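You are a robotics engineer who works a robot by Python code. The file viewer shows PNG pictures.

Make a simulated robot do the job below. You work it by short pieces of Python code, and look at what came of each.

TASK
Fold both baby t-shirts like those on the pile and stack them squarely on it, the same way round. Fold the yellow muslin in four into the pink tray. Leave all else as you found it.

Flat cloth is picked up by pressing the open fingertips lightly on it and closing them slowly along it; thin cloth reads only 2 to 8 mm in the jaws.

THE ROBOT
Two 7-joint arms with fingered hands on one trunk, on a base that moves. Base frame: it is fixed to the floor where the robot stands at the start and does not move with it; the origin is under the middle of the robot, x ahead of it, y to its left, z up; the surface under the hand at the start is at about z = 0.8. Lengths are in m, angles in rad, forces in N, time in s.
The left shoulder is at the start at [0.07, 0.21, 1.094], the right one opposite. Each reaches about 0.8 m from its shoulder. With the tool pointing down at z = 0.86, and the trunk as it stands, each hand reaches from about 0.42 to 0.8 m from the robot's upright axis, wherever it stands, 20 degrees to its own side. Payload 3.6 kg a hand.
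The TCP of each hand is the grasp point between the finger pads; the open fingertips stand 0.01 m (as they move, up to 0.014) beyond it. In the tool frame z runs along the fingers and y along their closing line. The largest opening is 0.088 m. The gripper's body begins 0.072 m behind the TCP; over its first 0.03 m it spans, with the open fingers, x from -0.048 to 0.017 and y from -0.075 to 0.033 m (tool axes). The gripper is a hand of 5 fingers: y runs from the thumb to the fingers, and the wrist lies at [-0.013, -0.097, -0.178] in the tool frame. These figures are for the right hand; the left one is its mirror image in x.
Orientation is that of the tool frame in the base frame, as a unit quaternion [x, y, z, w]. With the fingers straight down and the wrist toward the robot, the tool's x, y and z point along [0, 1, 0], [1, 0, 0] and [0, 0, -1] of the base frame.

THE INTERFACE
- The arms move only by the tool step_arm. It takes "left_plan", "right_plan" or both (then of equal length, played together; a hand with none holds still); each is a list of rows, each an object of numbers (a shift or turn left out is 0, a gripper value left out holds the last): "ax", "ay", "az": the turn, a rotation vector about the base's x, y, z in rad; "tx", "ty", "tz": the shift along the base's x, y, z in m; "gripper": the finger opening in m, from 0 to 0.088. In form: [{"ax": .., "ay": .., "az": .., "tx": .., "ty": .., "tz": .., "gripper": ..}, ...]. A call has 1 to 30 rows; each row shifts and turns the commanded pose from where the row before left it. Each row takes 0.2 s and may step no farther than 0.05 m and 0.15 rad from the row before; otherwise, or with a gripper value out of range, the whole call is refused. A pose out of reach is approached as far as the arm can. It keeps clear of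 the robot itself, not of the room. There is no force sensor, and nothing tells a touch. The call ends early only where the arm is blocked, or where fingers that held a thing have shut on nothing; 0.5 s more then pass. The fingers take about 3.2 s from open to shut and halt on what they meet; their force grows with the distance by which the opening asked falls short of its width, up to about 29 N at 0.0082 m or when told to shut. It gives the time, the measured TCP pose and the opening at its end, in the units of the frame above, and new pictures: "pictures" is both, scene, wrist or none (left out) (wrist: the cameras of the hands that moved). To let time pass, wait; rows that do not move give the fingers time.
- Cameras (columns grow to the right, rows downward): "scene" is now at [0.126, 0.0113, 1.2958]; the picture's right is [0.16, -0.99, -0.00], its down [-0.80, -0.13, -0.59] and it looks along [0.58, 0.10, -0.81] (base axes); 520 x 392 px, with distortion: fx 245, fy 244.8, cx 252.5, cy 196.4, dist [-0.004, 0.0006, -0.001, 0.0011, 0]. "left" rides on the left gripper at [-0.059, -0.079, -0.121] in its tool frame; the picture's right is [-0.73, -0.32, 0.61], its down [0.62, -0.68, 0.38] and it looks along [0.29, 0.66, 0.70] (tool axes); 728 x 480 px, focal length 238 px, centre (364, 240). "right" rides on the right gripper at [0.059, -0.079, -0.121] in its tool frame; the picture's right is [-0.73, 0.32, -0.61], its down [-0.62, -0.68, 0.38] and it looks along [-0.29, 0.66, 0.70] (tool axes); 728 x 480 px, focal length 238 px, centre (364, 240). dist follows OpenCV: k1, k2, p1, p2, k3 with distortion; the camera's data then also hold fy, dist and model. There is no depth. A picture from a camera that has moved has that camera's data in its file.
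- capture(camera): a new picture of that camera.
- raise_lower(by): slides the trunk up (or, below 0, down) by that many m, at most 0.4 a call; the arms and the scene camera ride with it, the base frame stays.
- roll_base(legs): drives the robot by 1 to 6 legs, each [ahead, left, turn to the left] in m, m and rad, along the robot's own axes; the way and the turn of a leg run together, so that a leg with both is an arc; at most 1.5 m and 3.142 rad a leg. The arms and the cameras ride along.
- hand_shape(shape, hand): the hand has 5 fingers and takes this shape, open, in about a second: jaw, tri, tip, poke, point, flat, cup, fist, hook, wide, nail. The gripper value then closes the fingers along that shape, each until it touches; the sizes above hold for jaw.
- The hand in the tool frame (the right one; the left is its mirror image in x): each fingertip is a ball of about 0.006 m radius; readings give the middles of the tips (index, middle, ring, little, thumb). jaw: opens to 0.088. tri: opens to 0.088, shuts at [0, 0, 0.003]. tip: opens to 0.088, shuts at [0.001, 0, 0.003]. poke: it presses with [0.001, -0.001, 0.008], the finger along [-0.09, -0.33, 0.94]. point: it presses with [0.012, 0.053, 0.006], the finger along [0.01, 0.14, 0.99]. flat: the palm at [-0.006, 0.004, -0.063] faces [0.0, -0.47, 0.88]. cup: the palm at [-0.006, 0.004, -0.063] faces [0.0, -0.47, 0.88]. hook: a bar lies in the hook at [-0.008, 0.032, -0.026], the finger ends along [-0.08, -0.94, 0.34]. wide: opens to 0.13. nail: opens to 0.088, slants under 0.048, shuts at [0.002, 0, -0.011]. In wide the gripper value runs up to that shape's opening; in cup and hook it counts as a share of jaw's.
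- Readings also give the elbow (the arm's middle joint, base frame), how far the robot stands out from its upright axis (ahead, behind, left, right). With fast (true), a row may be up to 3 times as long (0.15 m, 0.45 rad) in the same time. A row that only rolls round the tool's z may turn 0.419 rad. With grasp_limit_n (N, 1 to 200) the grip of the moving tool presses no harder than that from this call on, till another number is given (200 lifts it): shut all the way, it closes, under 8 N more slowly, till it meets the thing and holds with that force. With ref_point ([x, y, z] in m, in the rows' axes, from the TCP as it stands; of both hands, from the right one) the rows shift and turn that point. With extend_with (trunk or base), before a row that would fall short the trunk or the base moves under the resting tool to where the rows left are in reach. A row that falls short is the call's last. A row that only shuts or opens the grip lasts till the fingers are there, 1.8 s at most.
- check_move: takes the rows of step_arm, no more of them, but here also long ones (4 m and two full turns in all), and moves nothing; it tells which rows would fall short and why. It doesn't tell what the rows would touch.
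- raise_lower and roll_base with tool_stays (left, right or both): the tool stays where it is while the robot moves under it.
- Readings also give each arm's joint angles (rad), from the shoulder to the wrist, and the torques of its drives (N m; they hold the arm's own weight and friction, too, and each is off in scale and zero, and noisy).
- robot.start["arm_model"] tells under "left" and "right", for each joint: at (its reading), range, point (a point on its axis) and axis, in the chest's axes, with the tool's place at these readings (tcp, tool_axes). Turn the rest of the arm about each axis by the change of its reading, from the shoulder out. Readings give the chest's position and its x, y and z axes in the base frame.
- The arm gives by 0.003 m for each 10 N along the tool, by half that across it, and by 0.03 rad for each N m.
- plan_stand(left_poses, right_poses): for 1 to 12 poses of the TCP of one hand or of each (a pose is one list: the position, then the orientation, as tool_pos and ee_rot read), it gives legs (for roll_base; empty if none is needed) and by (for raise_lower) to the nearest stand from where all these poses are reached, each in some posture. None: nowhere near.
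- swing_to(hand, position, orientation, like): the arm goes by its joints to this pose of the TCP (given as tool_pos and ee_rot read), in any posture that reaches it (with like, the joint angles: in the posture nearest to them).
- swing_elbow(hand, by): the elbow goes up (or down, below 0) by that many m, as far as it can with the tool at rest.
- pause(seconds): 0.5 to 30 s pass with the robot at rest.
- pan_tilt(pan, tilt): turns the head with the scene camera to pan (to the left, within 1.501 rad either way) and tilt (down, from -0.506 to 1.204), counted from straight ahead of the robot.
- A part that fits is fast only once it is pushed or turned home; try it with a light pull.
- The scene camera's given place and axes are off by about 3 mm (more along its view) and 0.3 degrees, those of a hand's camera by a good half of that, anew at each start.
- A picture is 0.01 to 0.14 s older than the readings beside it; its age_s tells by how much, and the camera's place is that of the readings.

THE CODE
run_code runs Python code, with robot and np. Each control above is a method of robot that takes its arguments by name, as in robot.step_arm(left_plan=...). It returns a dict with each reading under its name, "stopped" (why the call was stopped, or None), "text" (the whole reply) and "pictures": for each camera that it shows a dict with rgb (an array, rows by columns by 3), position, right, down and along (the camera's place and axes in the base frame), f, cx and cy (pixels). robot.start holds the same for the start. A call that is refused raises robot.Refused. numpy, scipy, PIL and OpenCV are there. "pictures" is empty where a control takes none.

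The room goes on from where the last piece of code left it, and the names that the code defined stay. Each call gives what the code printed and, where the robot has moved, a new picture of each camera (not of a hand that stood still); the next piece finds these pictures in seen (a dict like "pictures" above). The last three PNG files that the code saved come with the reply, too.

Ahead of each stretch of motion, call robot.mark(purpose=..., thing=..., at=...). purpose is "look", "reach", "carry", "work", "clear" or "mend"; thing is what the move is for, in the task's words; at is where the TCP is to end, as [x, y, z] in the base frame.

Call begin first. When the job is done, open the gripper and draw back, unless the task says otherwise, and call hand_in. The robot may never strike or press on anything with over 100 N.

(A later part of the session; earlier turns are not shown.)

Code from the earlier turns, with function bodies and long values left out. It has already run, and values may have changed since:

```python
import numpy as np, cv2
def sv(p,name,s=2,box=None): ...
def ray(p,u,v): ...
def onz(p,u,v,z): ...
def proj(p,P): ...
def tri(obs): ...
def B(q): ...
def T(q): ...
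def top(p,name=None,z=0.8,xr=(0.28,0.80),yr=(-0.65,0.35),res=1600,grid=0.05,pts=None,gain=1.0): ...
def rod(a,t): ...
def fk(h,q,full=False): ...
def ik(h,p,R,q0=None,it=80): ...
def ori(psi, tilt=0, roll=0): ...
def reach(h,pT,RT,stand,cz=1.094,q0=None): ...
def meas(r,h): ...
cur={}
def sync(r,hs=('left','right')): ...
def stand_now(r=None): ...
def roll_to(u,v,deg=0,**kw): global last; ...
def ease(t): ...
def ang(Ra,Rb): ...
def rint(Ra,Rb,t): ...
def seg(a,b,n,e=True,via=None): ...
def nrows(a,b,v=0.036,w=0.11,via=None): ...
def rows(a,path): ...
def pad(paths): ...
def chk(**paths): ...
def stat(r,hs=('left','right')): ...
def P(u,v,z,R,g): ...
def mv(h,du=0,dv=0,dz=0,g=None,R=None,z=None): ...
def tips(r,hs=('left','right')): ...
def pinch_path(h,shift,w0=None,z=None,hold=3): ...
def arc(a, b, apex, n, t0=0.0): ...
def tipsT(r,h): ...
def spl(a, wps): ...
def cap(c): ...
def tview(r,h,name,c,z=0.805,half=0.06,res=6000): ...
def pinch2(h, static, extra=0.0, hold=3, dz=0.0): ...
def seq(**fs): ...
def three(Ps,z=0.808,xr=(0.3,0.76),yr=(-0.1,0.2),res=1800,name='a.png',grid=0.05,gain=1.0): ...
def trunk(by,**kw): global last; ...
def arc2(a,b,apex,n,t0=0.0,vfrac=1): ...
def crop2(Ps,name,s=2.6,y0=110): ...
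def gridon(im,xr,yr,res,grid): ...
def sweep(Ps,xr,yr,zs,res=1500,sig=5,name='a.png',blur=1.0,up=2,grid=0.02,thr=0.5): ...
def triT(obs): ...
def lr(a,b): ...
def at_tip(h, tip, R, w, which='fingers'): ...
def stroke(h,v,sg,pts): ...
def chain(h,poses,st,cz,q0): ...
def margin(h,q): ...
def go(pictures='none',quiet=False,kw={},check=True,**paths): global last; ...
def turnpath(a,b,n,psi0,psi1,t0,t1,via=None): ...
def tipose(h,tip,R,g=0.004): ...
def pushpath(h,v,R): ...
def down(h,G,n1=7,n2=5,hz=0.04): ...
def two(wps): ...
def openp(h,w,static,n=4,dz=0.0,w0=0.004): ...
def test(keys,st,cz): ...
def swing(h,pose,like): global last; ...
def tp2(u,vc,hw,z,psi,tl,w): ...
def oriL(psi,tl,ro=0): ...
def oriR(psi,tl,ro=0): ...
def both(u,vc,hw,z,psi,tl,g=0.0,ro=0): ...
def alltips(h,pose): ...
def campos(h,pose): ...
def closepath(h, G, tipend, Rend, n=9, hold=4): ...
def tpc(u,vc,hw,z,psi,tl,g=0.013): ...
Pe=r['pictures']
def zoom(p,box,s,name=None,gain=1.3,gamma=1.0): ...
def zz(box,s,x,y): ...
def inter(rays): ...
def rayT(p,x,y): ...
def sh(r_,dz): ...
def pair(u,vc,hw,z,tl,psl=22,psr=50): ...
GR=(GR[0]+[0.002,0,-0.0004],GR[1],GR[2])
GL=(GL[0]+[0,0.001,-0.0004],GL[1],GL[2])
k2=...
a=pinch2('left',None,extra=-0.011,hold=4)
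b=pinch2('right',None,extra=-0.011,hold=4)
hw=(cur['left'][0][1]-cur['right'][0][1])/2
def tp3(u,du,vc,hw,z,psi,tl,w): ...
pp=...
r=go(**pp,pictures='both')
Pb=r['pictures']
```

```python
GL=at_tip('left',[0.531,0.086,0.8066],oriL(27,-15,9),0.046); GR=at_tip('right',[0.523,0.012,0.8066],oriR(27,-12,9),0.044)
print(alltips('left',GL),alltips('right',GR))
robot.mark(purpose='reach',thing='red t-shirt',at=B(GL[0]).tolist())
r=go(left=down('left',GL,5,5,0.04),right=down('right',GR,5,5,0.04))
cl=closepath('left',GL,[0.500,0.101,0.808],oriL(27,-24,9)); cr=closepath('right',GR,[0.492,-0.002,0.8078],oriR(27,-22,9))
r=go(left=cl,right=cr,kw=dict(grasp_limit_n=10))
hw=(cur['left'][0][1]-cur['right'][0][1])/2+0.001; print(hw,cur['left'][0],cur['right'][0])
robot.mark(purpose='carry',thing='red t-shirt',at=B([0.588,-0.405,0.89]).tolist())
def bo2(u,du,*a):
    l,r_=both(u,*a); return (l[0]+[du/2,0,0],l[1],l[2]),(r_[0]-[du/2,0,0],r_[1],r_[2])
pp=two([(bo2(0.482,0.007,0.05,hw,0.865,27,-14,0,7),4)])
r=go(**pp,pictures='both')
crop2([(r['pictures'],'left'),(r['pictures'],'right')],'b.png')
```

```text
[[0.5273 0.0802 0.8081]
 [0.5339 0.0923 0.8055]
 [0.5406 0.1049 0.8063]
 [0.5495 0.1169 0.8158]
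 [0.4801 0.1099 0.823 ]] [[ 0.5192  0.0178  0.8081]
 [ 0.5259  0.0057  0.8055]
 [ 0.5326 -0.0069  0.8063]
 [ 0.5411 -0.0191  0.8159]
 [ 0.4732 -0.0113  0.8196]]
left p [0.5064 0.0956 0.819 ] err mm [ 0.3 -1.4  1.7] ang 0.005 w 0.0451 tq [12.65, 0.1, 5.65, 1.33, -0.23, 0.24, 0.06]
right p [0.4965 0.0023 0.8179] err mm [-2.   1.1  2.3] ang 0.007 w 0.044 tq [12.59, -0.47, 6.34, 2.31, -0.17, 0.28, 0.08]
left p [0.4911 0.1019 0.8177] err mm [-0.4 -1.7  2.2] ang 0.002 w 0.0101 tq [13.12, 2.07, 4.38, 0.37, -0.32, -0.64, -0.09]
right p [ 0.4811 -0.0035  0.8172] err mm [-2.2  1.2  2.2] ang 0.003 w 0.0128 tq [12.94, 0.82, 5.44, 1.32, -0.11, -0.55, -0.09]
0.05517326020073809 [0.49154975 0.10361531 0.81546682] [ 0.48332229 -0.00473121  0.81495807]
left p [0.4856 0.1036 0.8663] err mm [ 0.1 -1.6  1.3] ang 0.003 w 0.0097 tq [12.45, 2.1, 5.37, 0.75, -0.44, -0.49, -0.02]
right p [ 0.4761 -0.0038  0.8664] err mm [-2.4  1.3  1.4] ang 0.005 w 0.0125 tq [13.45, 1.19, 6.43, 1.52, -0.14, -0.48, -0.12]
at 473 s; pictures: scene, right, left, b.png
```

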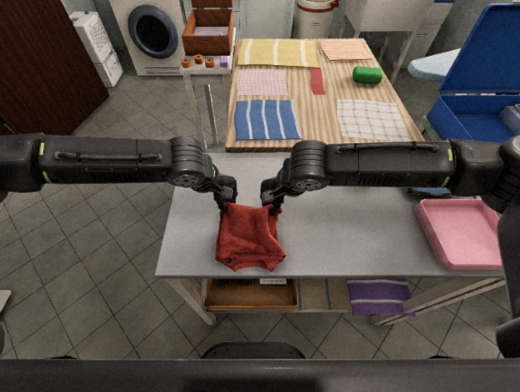

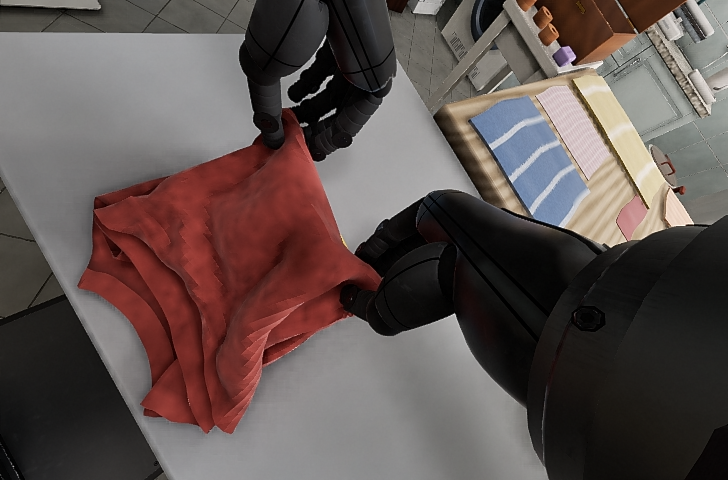

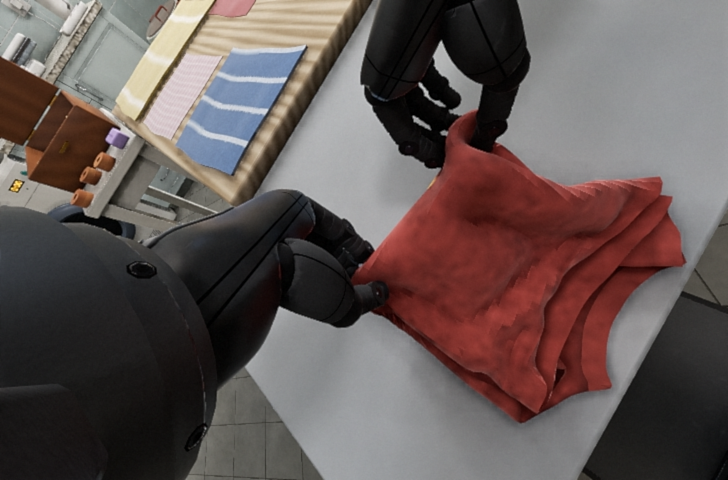

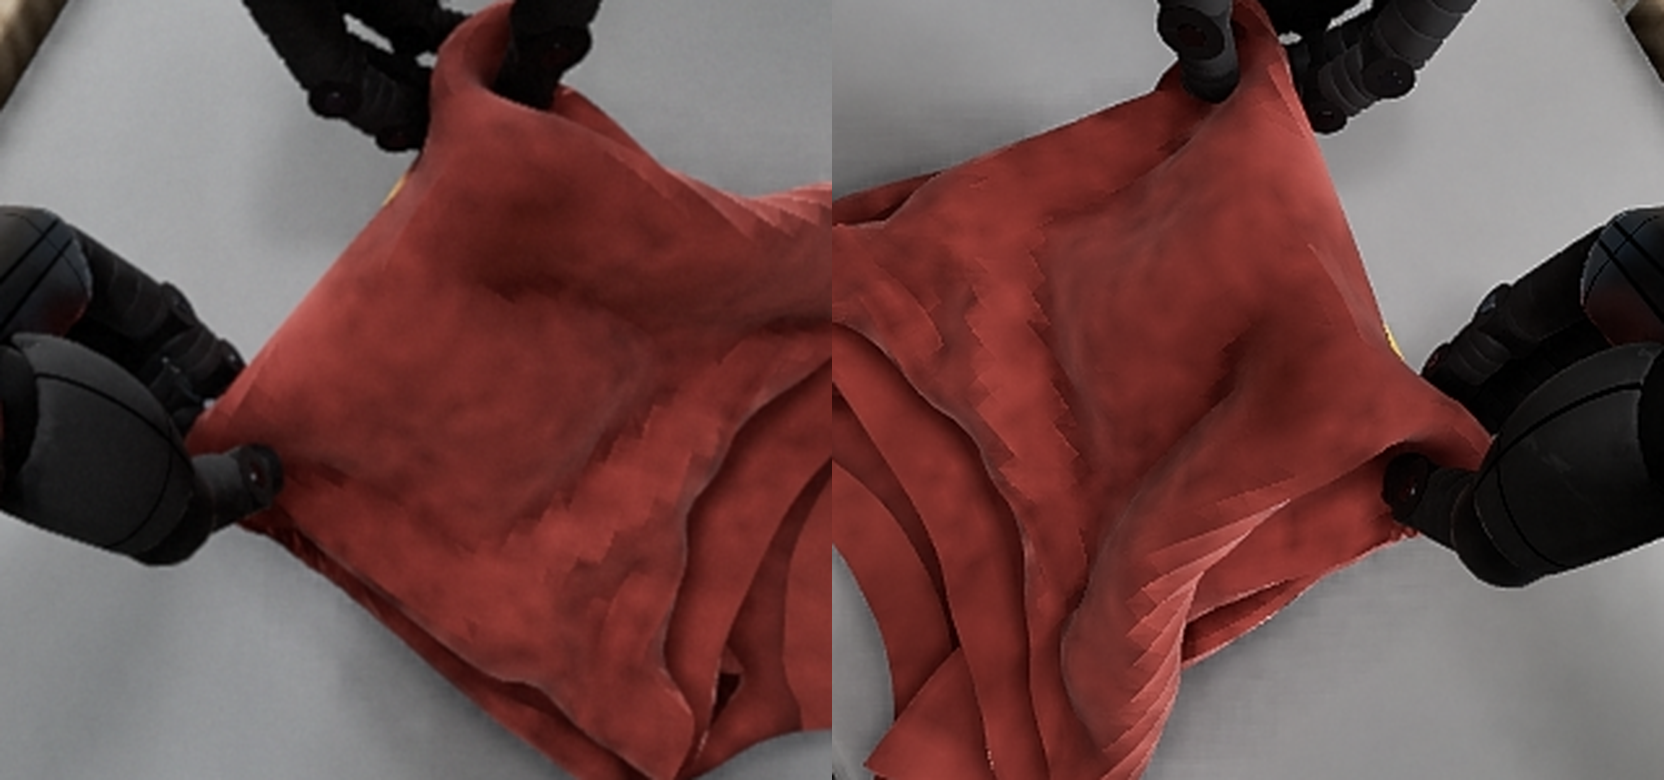

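```python
pp=two([(bo2(0.49,0.005,0.048,hw,0.925,27,-8,0,5),4),(bo2(0.535,0.002,0.03,hw,1.01,28,0,0,3),5),(both(0.59,-0.01,hw,1.085,28,5,0,0),6)])
r=go(**pp,pictures='scene')
Ps0=r['pictures']['scene']
r=roll_to(0.04,-0.36,0)
Ps1=r['pictures']['scene']
print(cur['left'][0],cur['right'][0],r['left_grip_width'],r['right_grip_width'])
hw=0.0545; vc=-0.458
pp=two([(both(0.66,-0.44,hw,1.07,28,17,0,0),5),(both(0.730,vc,hw,1.035,27,32,0,0),6)])
r=go(**pp,pictures='both')
Pd=r['pictures']
three([Pd['left'],Pd['right'],Pd['scene']],z=0.895,xr=(0.52,0.82),yr=(-0.6,-0.34),res=2400,grid=0.02,gain=1.3)
three([Pd['left'],Pd['right'],Pd['scene']],z=0.862,xr=(0.52,0.82),yr=(-0.6,-0.34),res=2400,grid=0.02,gain=1.3,name='b.png')
```

```text
left p [0.5893 0.0436 1.0865] err mm [-0.7 -1.5  1.5] ang 0.004 w 0.0092 tq [14.21, 1.33, 6.08, -1.28, -0.66, -0.16, 0.01]
right p [ 0.5874 -0.0643  1.0862] err mm [-2.6  0.8  1.2] ang 0.005 w 0.0123 tq [13.82, 0.27, 6.95, -0.5, -0.59, 0.01, 0.0]
stand [ 0.0347 -0.3402  0.2865] None
[ 0.59558783 -0.33705665  1.0866    ] [ 0.59424338 -0.44485536  1.0863    ] 0.0092 0.0123
left p [ 0.7296 -0.4033  1.0351] err mm [-0.4  0.2  0.1] ang 0.006 w 0.0092 tq [15.83, 1.97, 6.3, -0.3, -0.62, -0.07, 0.02]
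right p [ 0.7294 -0.5114  1.0345] err mm [-0.6  1.1 -0.5] ang 0.004 w 0.0119 tq [14.4, 1.84, 7.8, 0.53, -0.32, 0.43, -0.01]
at 483 s; pictures: scene, right, left, a.png, b.png
```

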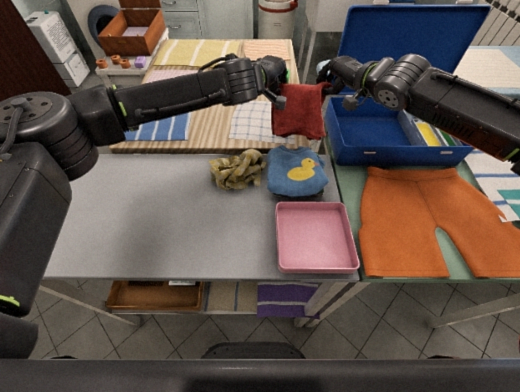

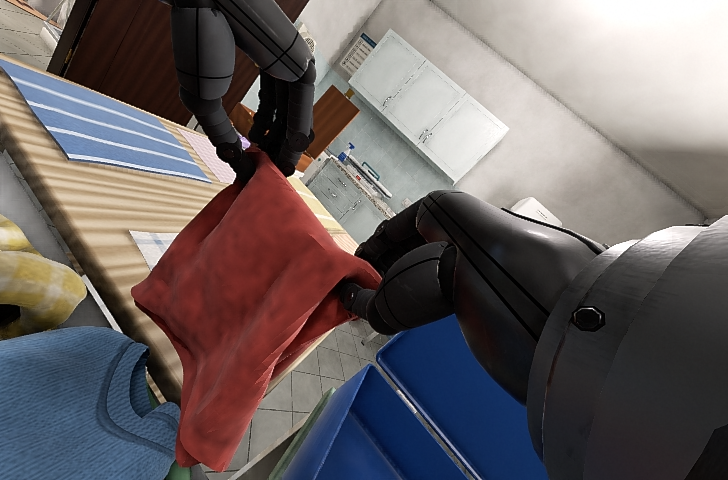

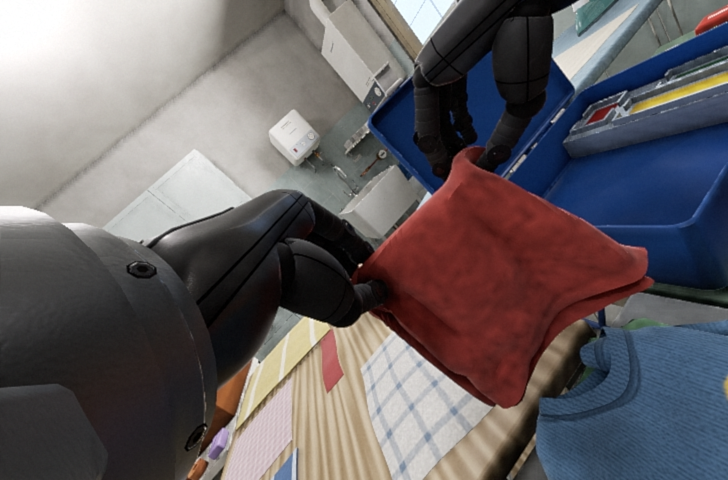

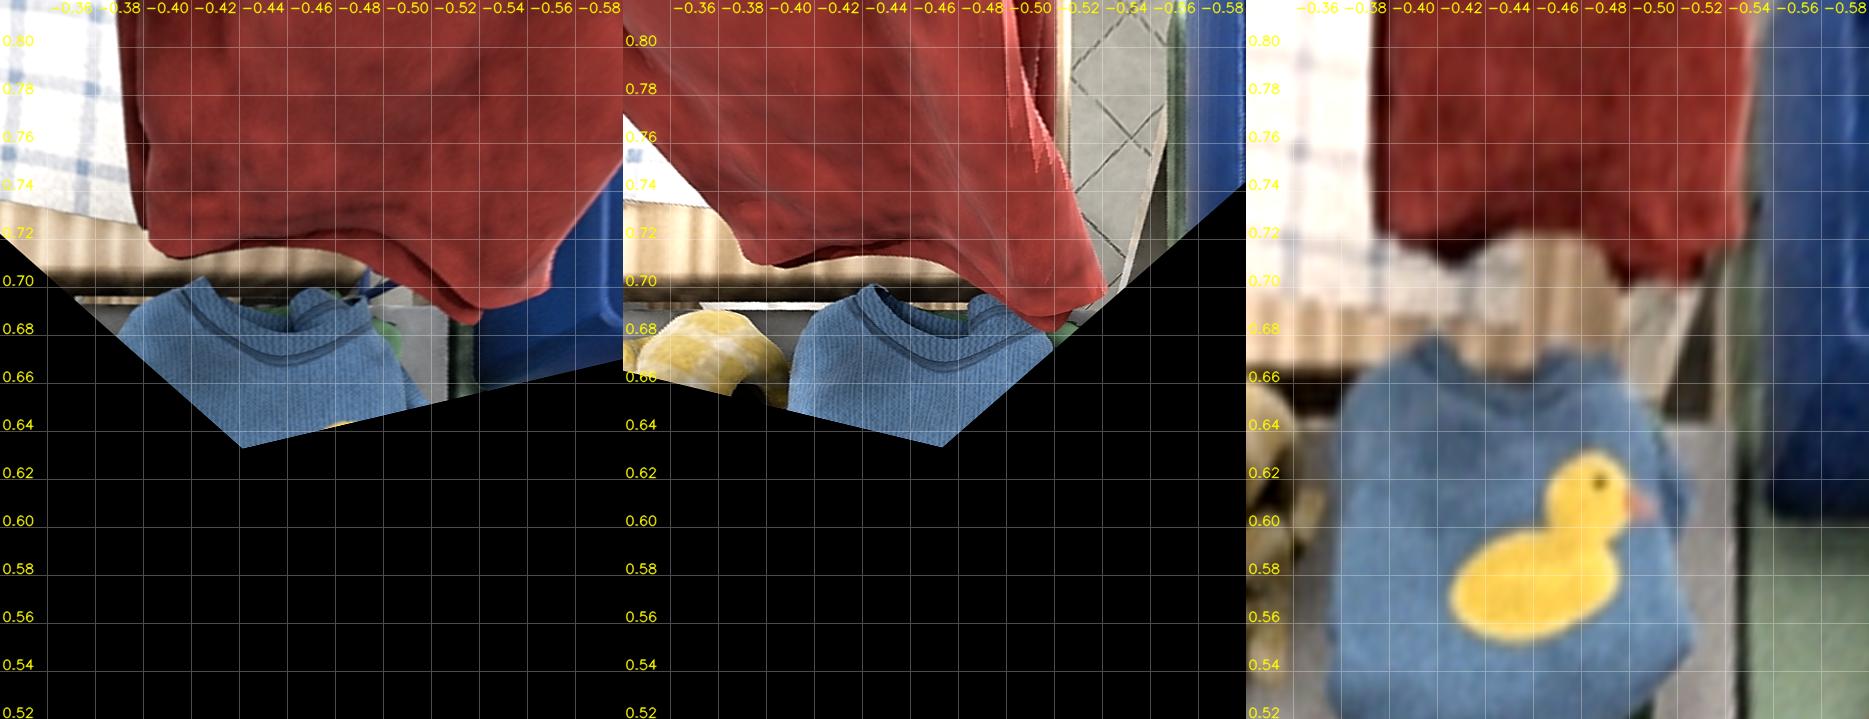

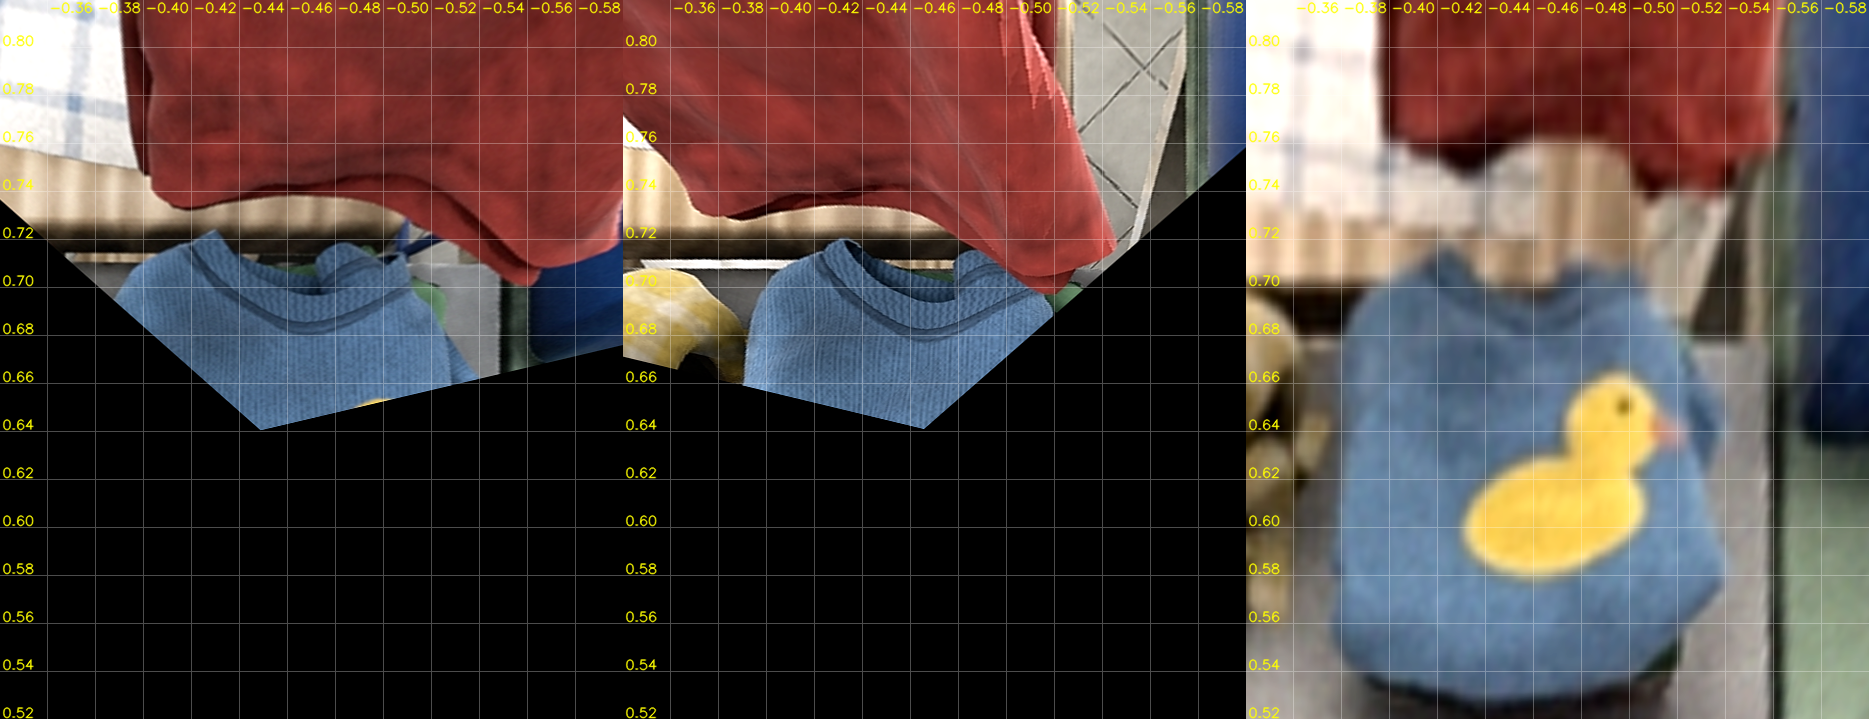

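```python
vc=-0.455
pp=two([(both(0.743,vc,hw,1.012,27,35),3),(both(0.738,vc,hw,0.991,27,37),3),(both(0.700,vc,hw,0.986,27,37),4),(both(0.660,vc,hw,0.970,27,36),4),(both(0.626,vc,hw,0.941,27,35),4)])
r=go(**pp,pictures='both')
Pd=r['pictures']
three([Pd['left'],Pd['right'],Pd['scene']],z=0.872,xr=(0.50,0.80),yr=(-0.6,-0.34),res=2400,grid=0.02,gain=1.3)
```

```text
left p [ 0.6256 -0.4007  0.9408] err mm [-0.4 -0.2 -0.2] ang 0.004 w 0.0092 tq [13.21, 1.16, 6.02, 1.68, -0.57, -0.35, 0.0]
right p [ 0.6259 -0.5086  0.9416] err mm [-0.1  0.9  0.6] ang 0.003 w 0.0119 tq [11.2, 5.18, 7.0, 2.31, -0.28, 0.09, -0.03]
at 488 s; pictures: scene, right, left, a.png
```

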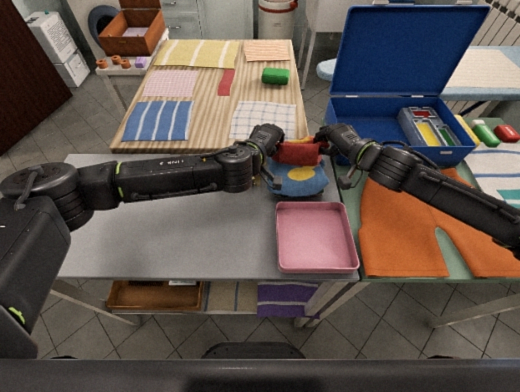

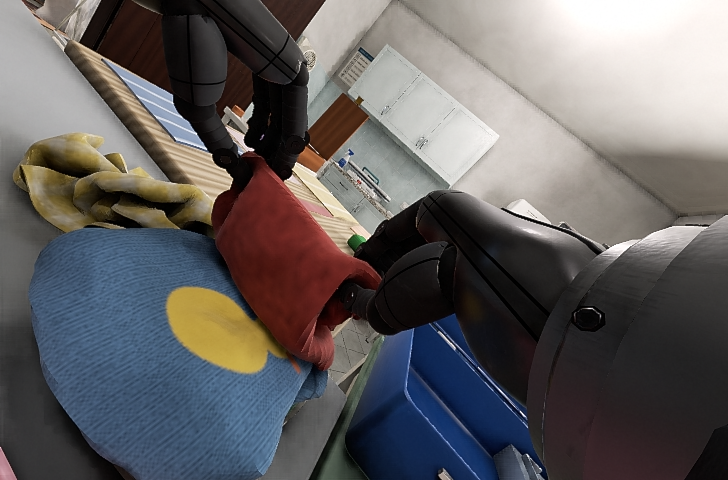

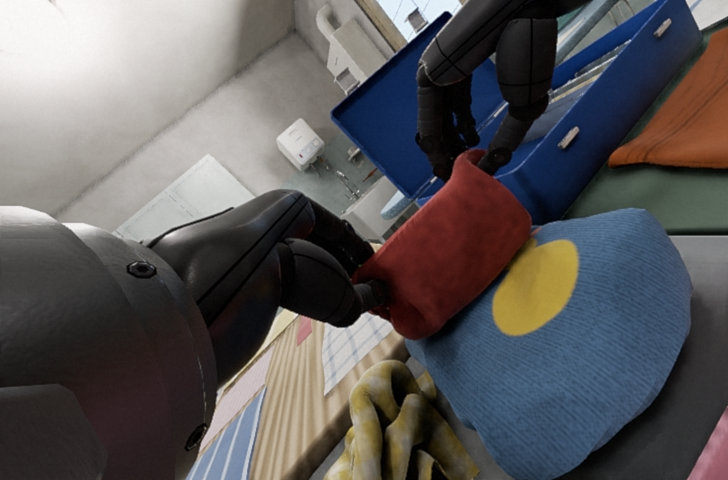

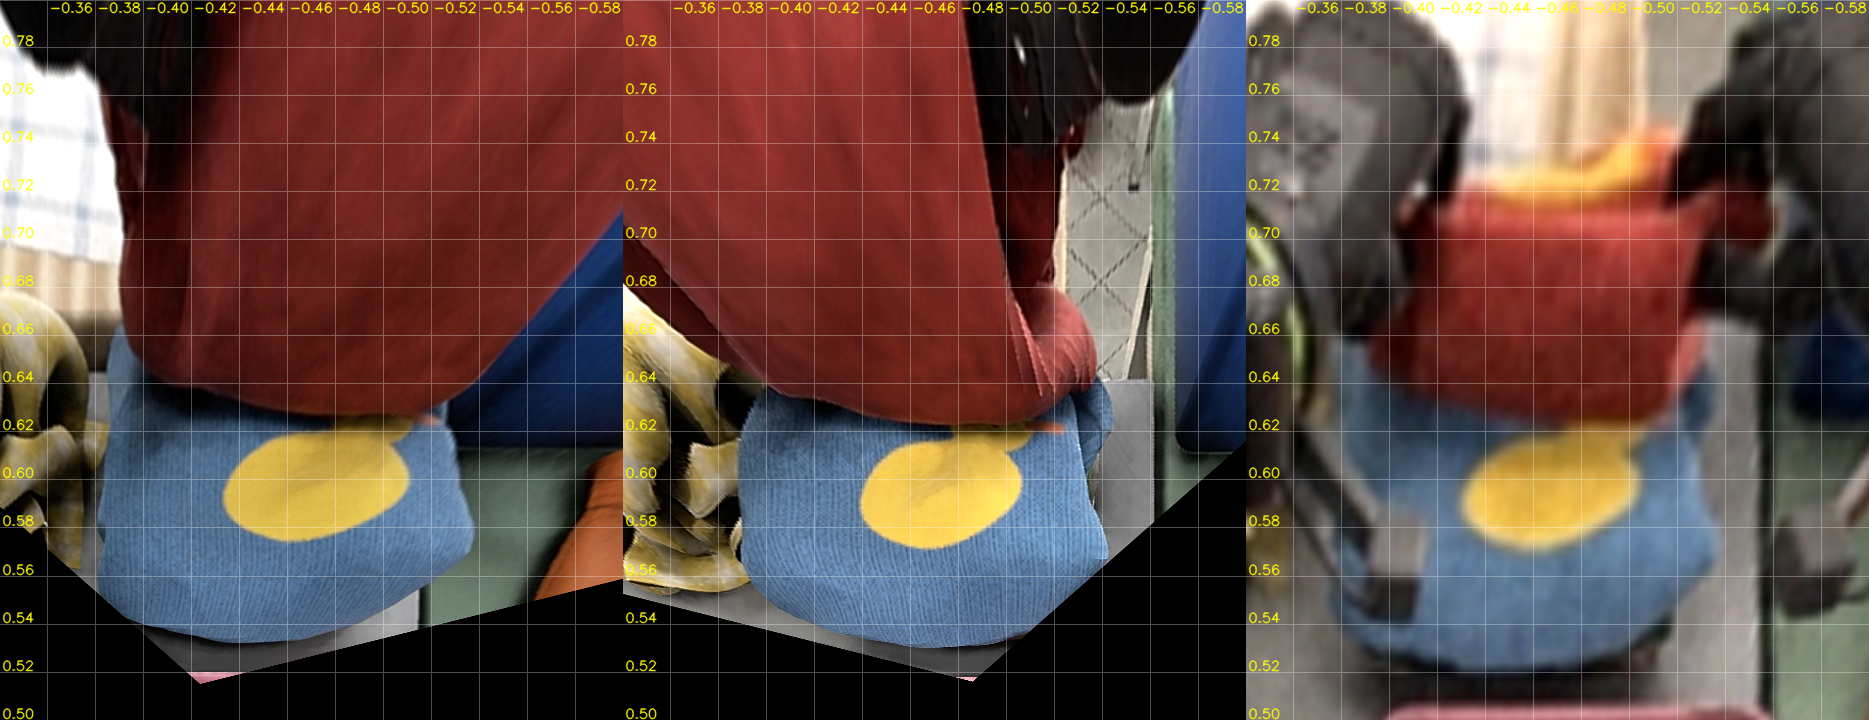

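```python
pp=two([(both(0.603,vc,hw+0.001,0.918,27,35),4),(both(0.588,vc,hw+0.002,0.897,27,37),4)])
r=go(**pp,pictures='both')
Pd=r['pictures']
top(Pd['scene'],'a.png',z=0.89,xr=(0.50,0.80),yr=(-0.6,-0.34),res=3000,grid=0.02,gain=1.3)
crop2([(r['pictures'],'left'),(r['pictures'],'right')],'b.png',y0=110)
```

```text
left p [ 0.5877 -0.3985  0.8971] err mm [-0.3  0.   0.1] ang 0.005 w 0.0092 tq [12.06, 2.41, 5.62, 1.93, -0.64, -0.66, 0.0]
right p [ 0.5873 -0.5099  0.897 ] err mm [-0.7  1.6  0. ] ang 0.002 w 0.0119 tq [8.57, 6.31, 6.91, 2.24, -0.42, -0.33, -0.04]
at 491 s; pictures: scene, right, left, a.png, b.png
```

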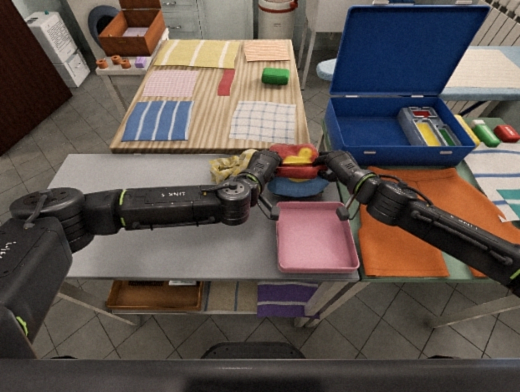

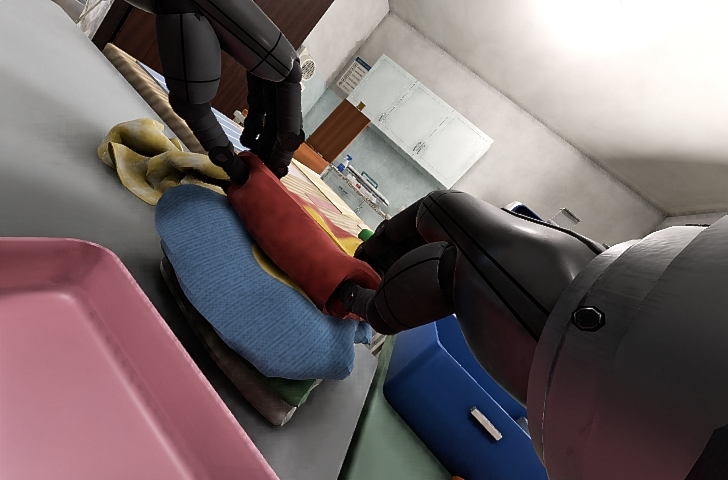

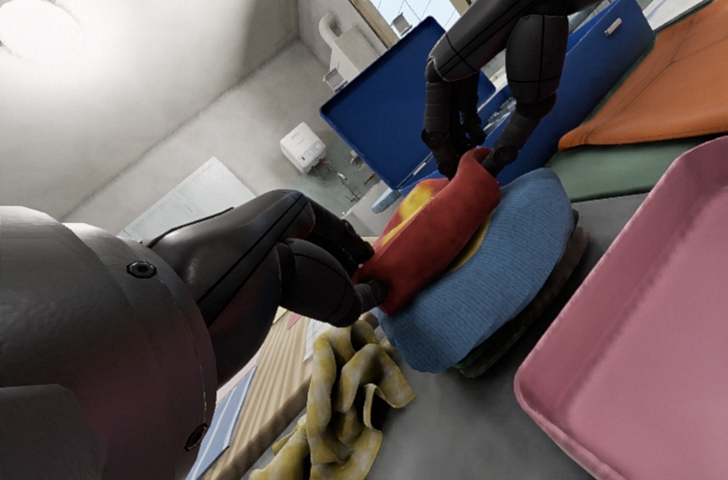

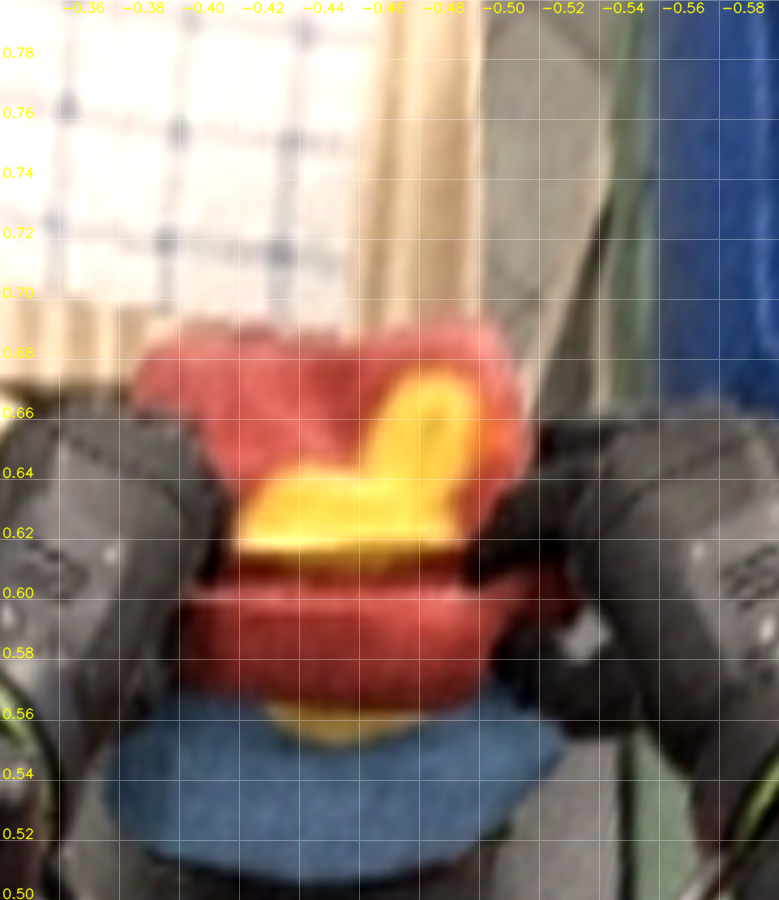

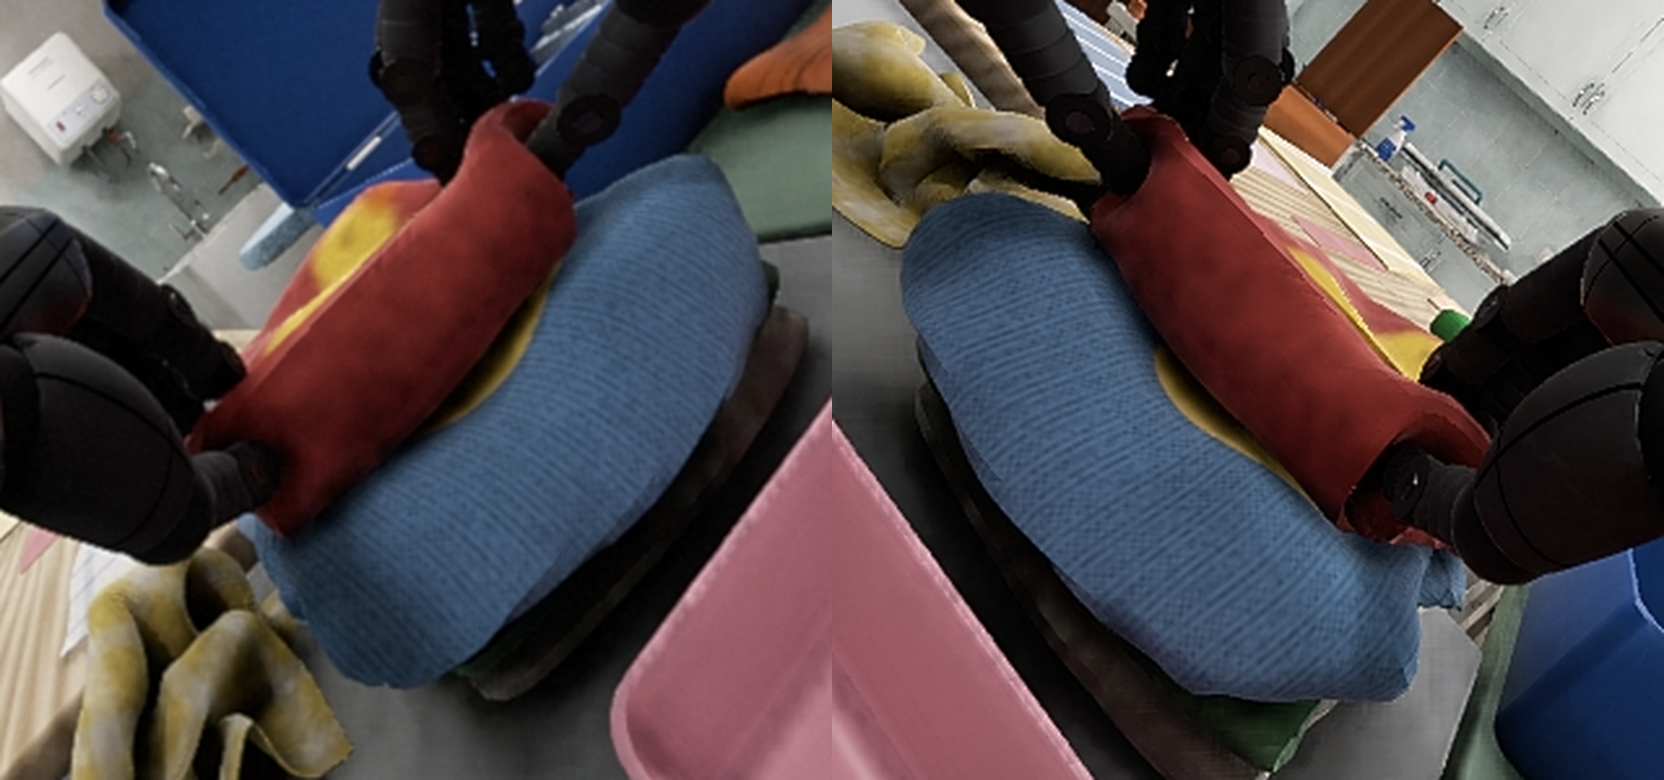

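```python
vc=-0.457
go(**two([(both(0.581,vc,hw+0.003,0.893,27,38),2)]))
robot.mark(purpose='clear',thing='red t-shirt',at=B([0.60,-0.38,1.0]).tolist())
pp=two([(tp2(0.591,vc,0.052,0.898,27,26,0.018),3),(tp2(0.589,vc,0.052,0.898,27,16,0.028),3),(tp2(0.566,vc,0.052,0.896,28,12,0.028),4),(tp2(0.560,vc,0.054,0.935,29,6,0.03),3),(both(0.64,vc+0.02,0.095,1.01,32,-4,0.03),7)])
r=go(**pp,pictures='both')
Pd=r['pictures']
three([Pd['left'],Pd['right'],Pd['scene']],z=0.89,xr=(0.50,0.80),yr=(-0.6,-0.34),res=2400,grid=0.02,gain=1.2)
```

```text
left p [ 0.5805 -0.3997  0.8927] err mm [-0.5 -0.2 -0.3] ang 0.003 w 0.0092 tq [11.69, 1.97, 5.39, 2.16, -0.59, -0.97, -0.07]
right p [ 0.5804 -0.5128  0.8924] err mm [-0.6  1.7 -0.6] ang 0.006 w 0.0117 tq [8.35, 7.14, 7.05, 2.28, -0.42, -0.46, -0.04]
left p [ 0.6398 -0.3409  1.01  ] err mm [-0.2  1.1  0. ] ang 0.005 w 0.0299 tq [15.73, 0.71, 6.21, 0.99, -0.28, 0.31, 0.08]
right p [ 0.6392 -0.5306  1.01  ] err mm [-0.8  1.4  0. ] ang 0.004 w 0.0308 tq [14.95, 0.12, 7.05, 1.89, -0.1, 0.38, 0.08]
at 498 s; pictures: scene, right, left, a.png
```

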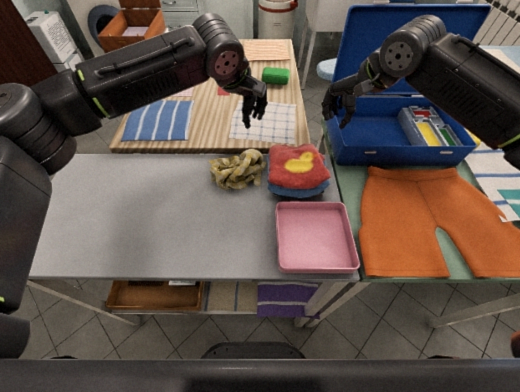

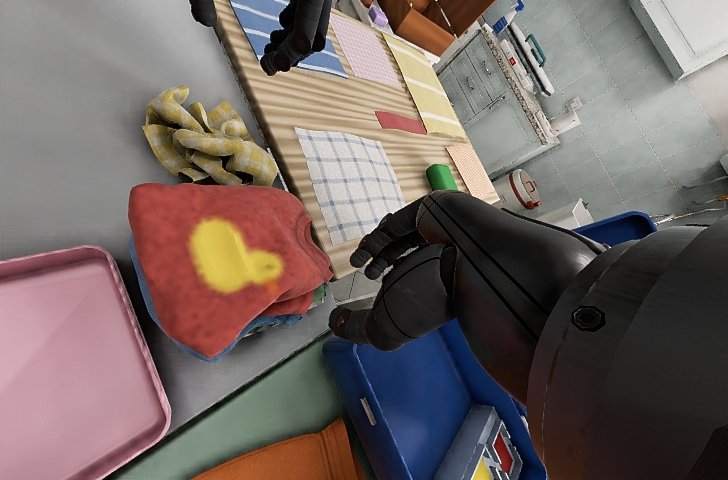

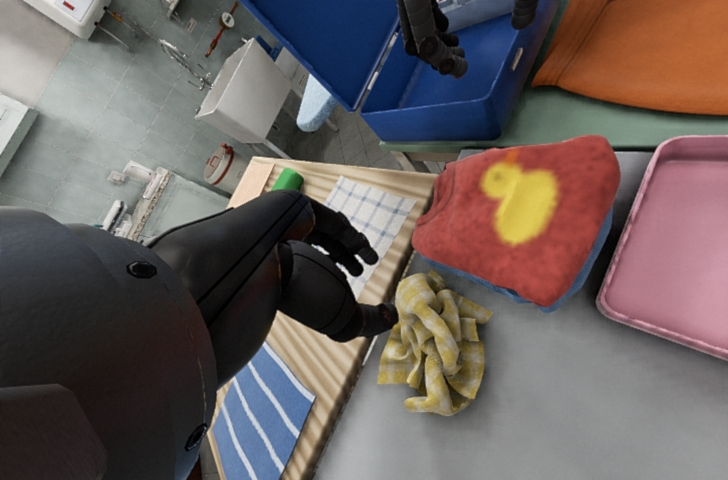

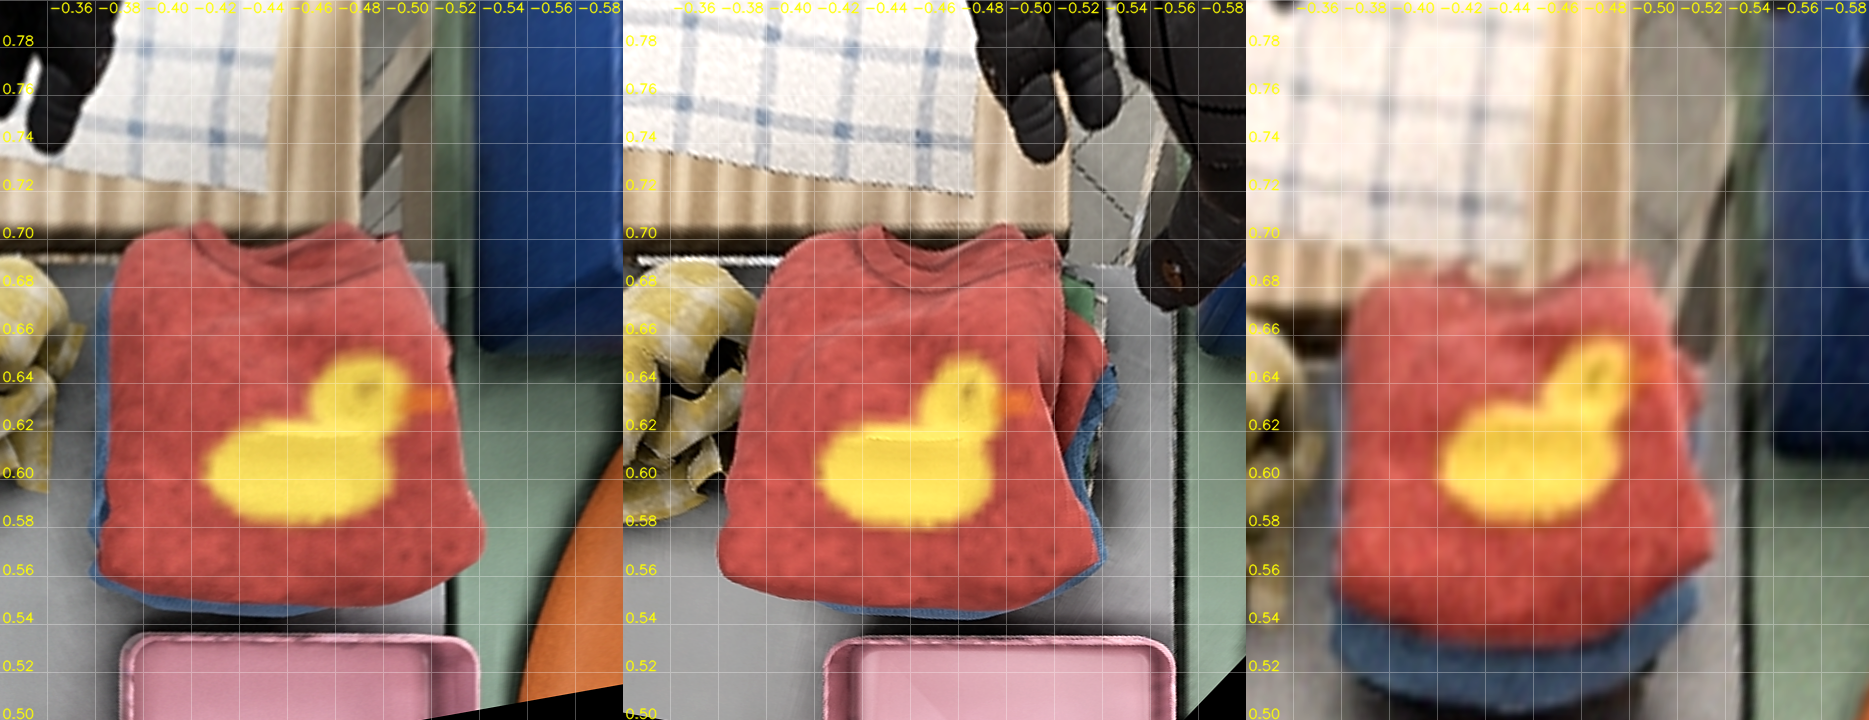

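```python
zoom(Pd['left'],(365,255,505,425),7,'a.png',1.3,0.9)
zoom(Pd['right'],(130,75,290,200),7,'b.png',1.2,0.9)
three([Pd['left'],Pd['right'],Pe['left'],Pe['right']],z=0.815,xr=(0.57,0.76),yr=(-0.39,-0.18),res=2300,grid=0.02,gain=1.2,name='c.png')
```

```text
at 498 s; pictures: a.png, b.png, c.png
```

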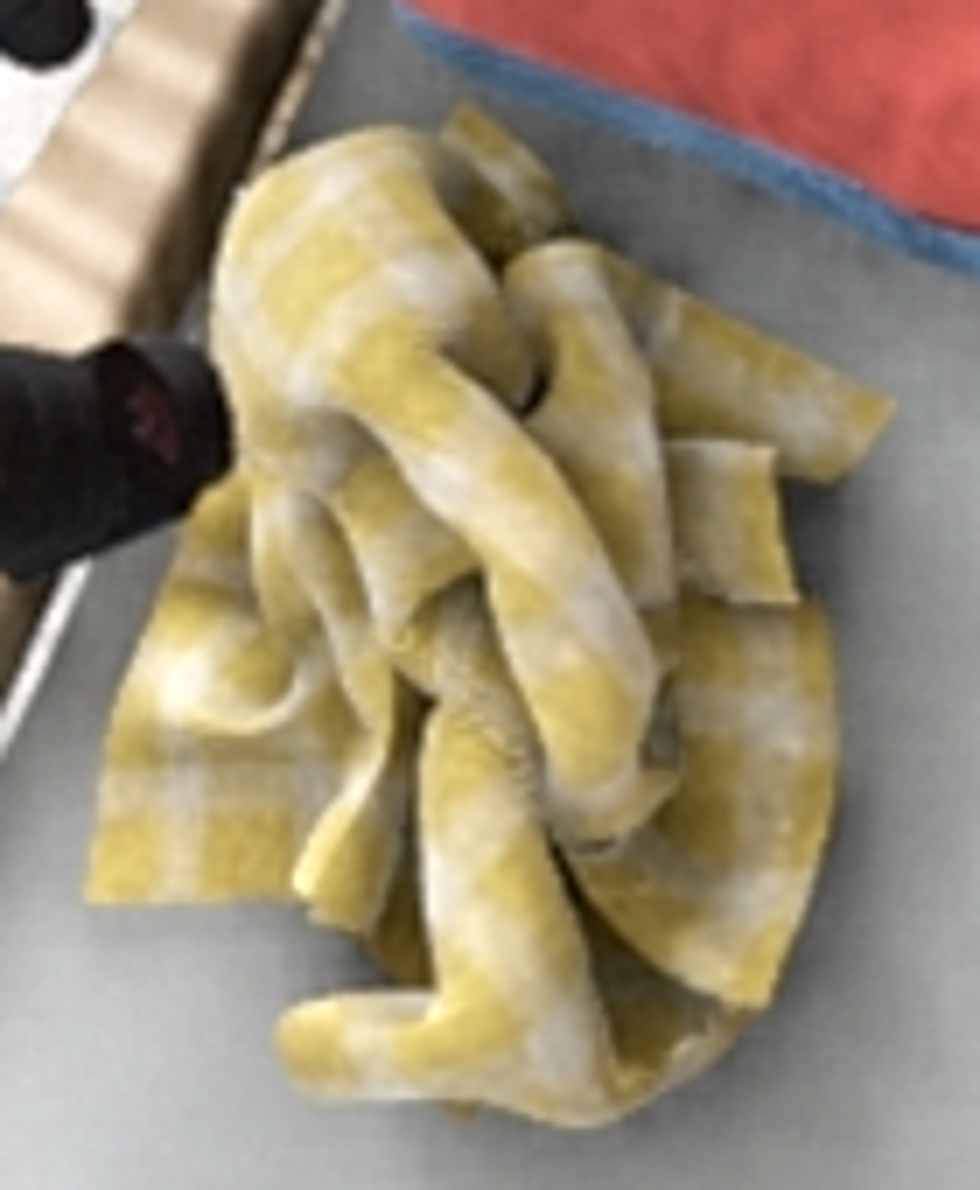

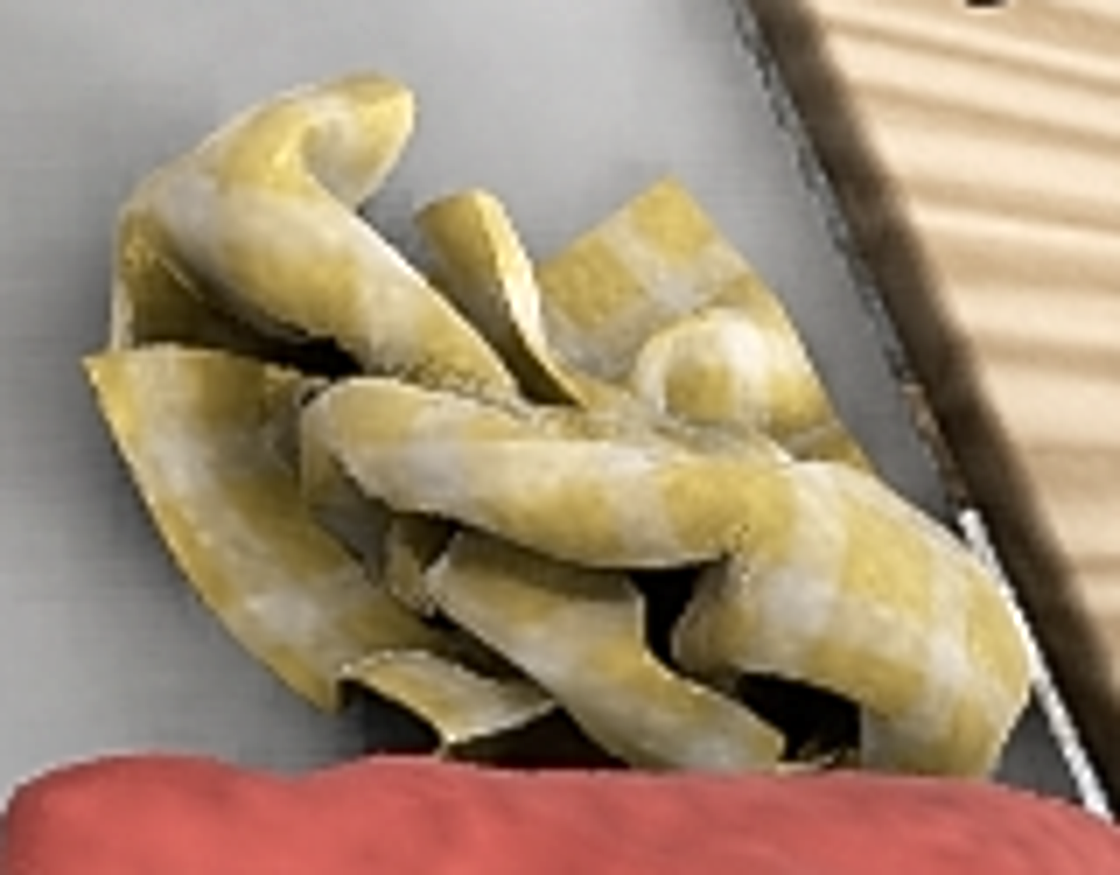

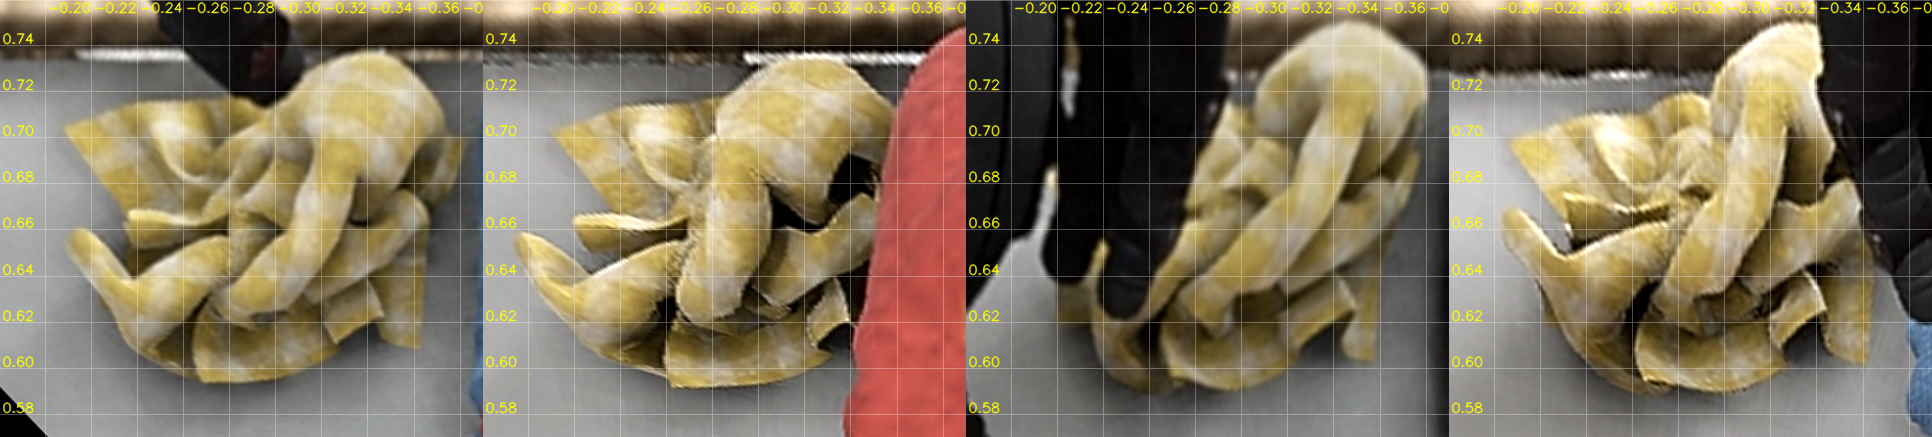

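```python
G=P(0.6945,-0.227,0.8088,oriL(5,0),0.024)
print(alltips('left',G))
robot.mark(purpose='reach',thing='yellow muslin',at=B(G[0]).tolist())
pl=spl(cur['left'],[(P(0.685,-0.235,0.89,oriL(10,0),0.024),6),(P(0.6935,-0.227,0.835,G[1],0.024),4)])
pr=seg(cur['right'],P(0.58,-0.44,1.02,oriR(45,0),0.03),10)
r=go(left=pl,right=pr,pictures='wrist')
top(r['pictures']['left'],'a.png',z=0.803,xr=(0.62,0.76),yr=(-0.30,-0.16),res=6000,grid=0.01,pts=tipsT(r,'left'),gain=1.2);
```

```text
[[ 0.711  -0.2335  0.806 ]
 [ 0.7132 -0.2196  0.8058]
 [ 0.7144 -0.2057  0.8088]
 [ 0.7156 -0.1927  0.8208]
 [ 0.6761 -0.2254  0.8068]]
left p [ 0.6929 -0.2252  0.8346] err mm [-0.6  1.8 -0.4] ang 0.003 w 0.026 tq [15.44, 0.49, 5.61, 1.69, -0.36, 0.2, 0.07]
right p [ 0.5794 -0.4388  1.0196] err mm [-0.6  1.2 -0.4] ang 0.006 w 0.0308 tq [13.39, -0.58, 6.98, 1.65, -0.13, 0.6, 0.07]
at 501 s; pictures: scene, right, left, a.png
```

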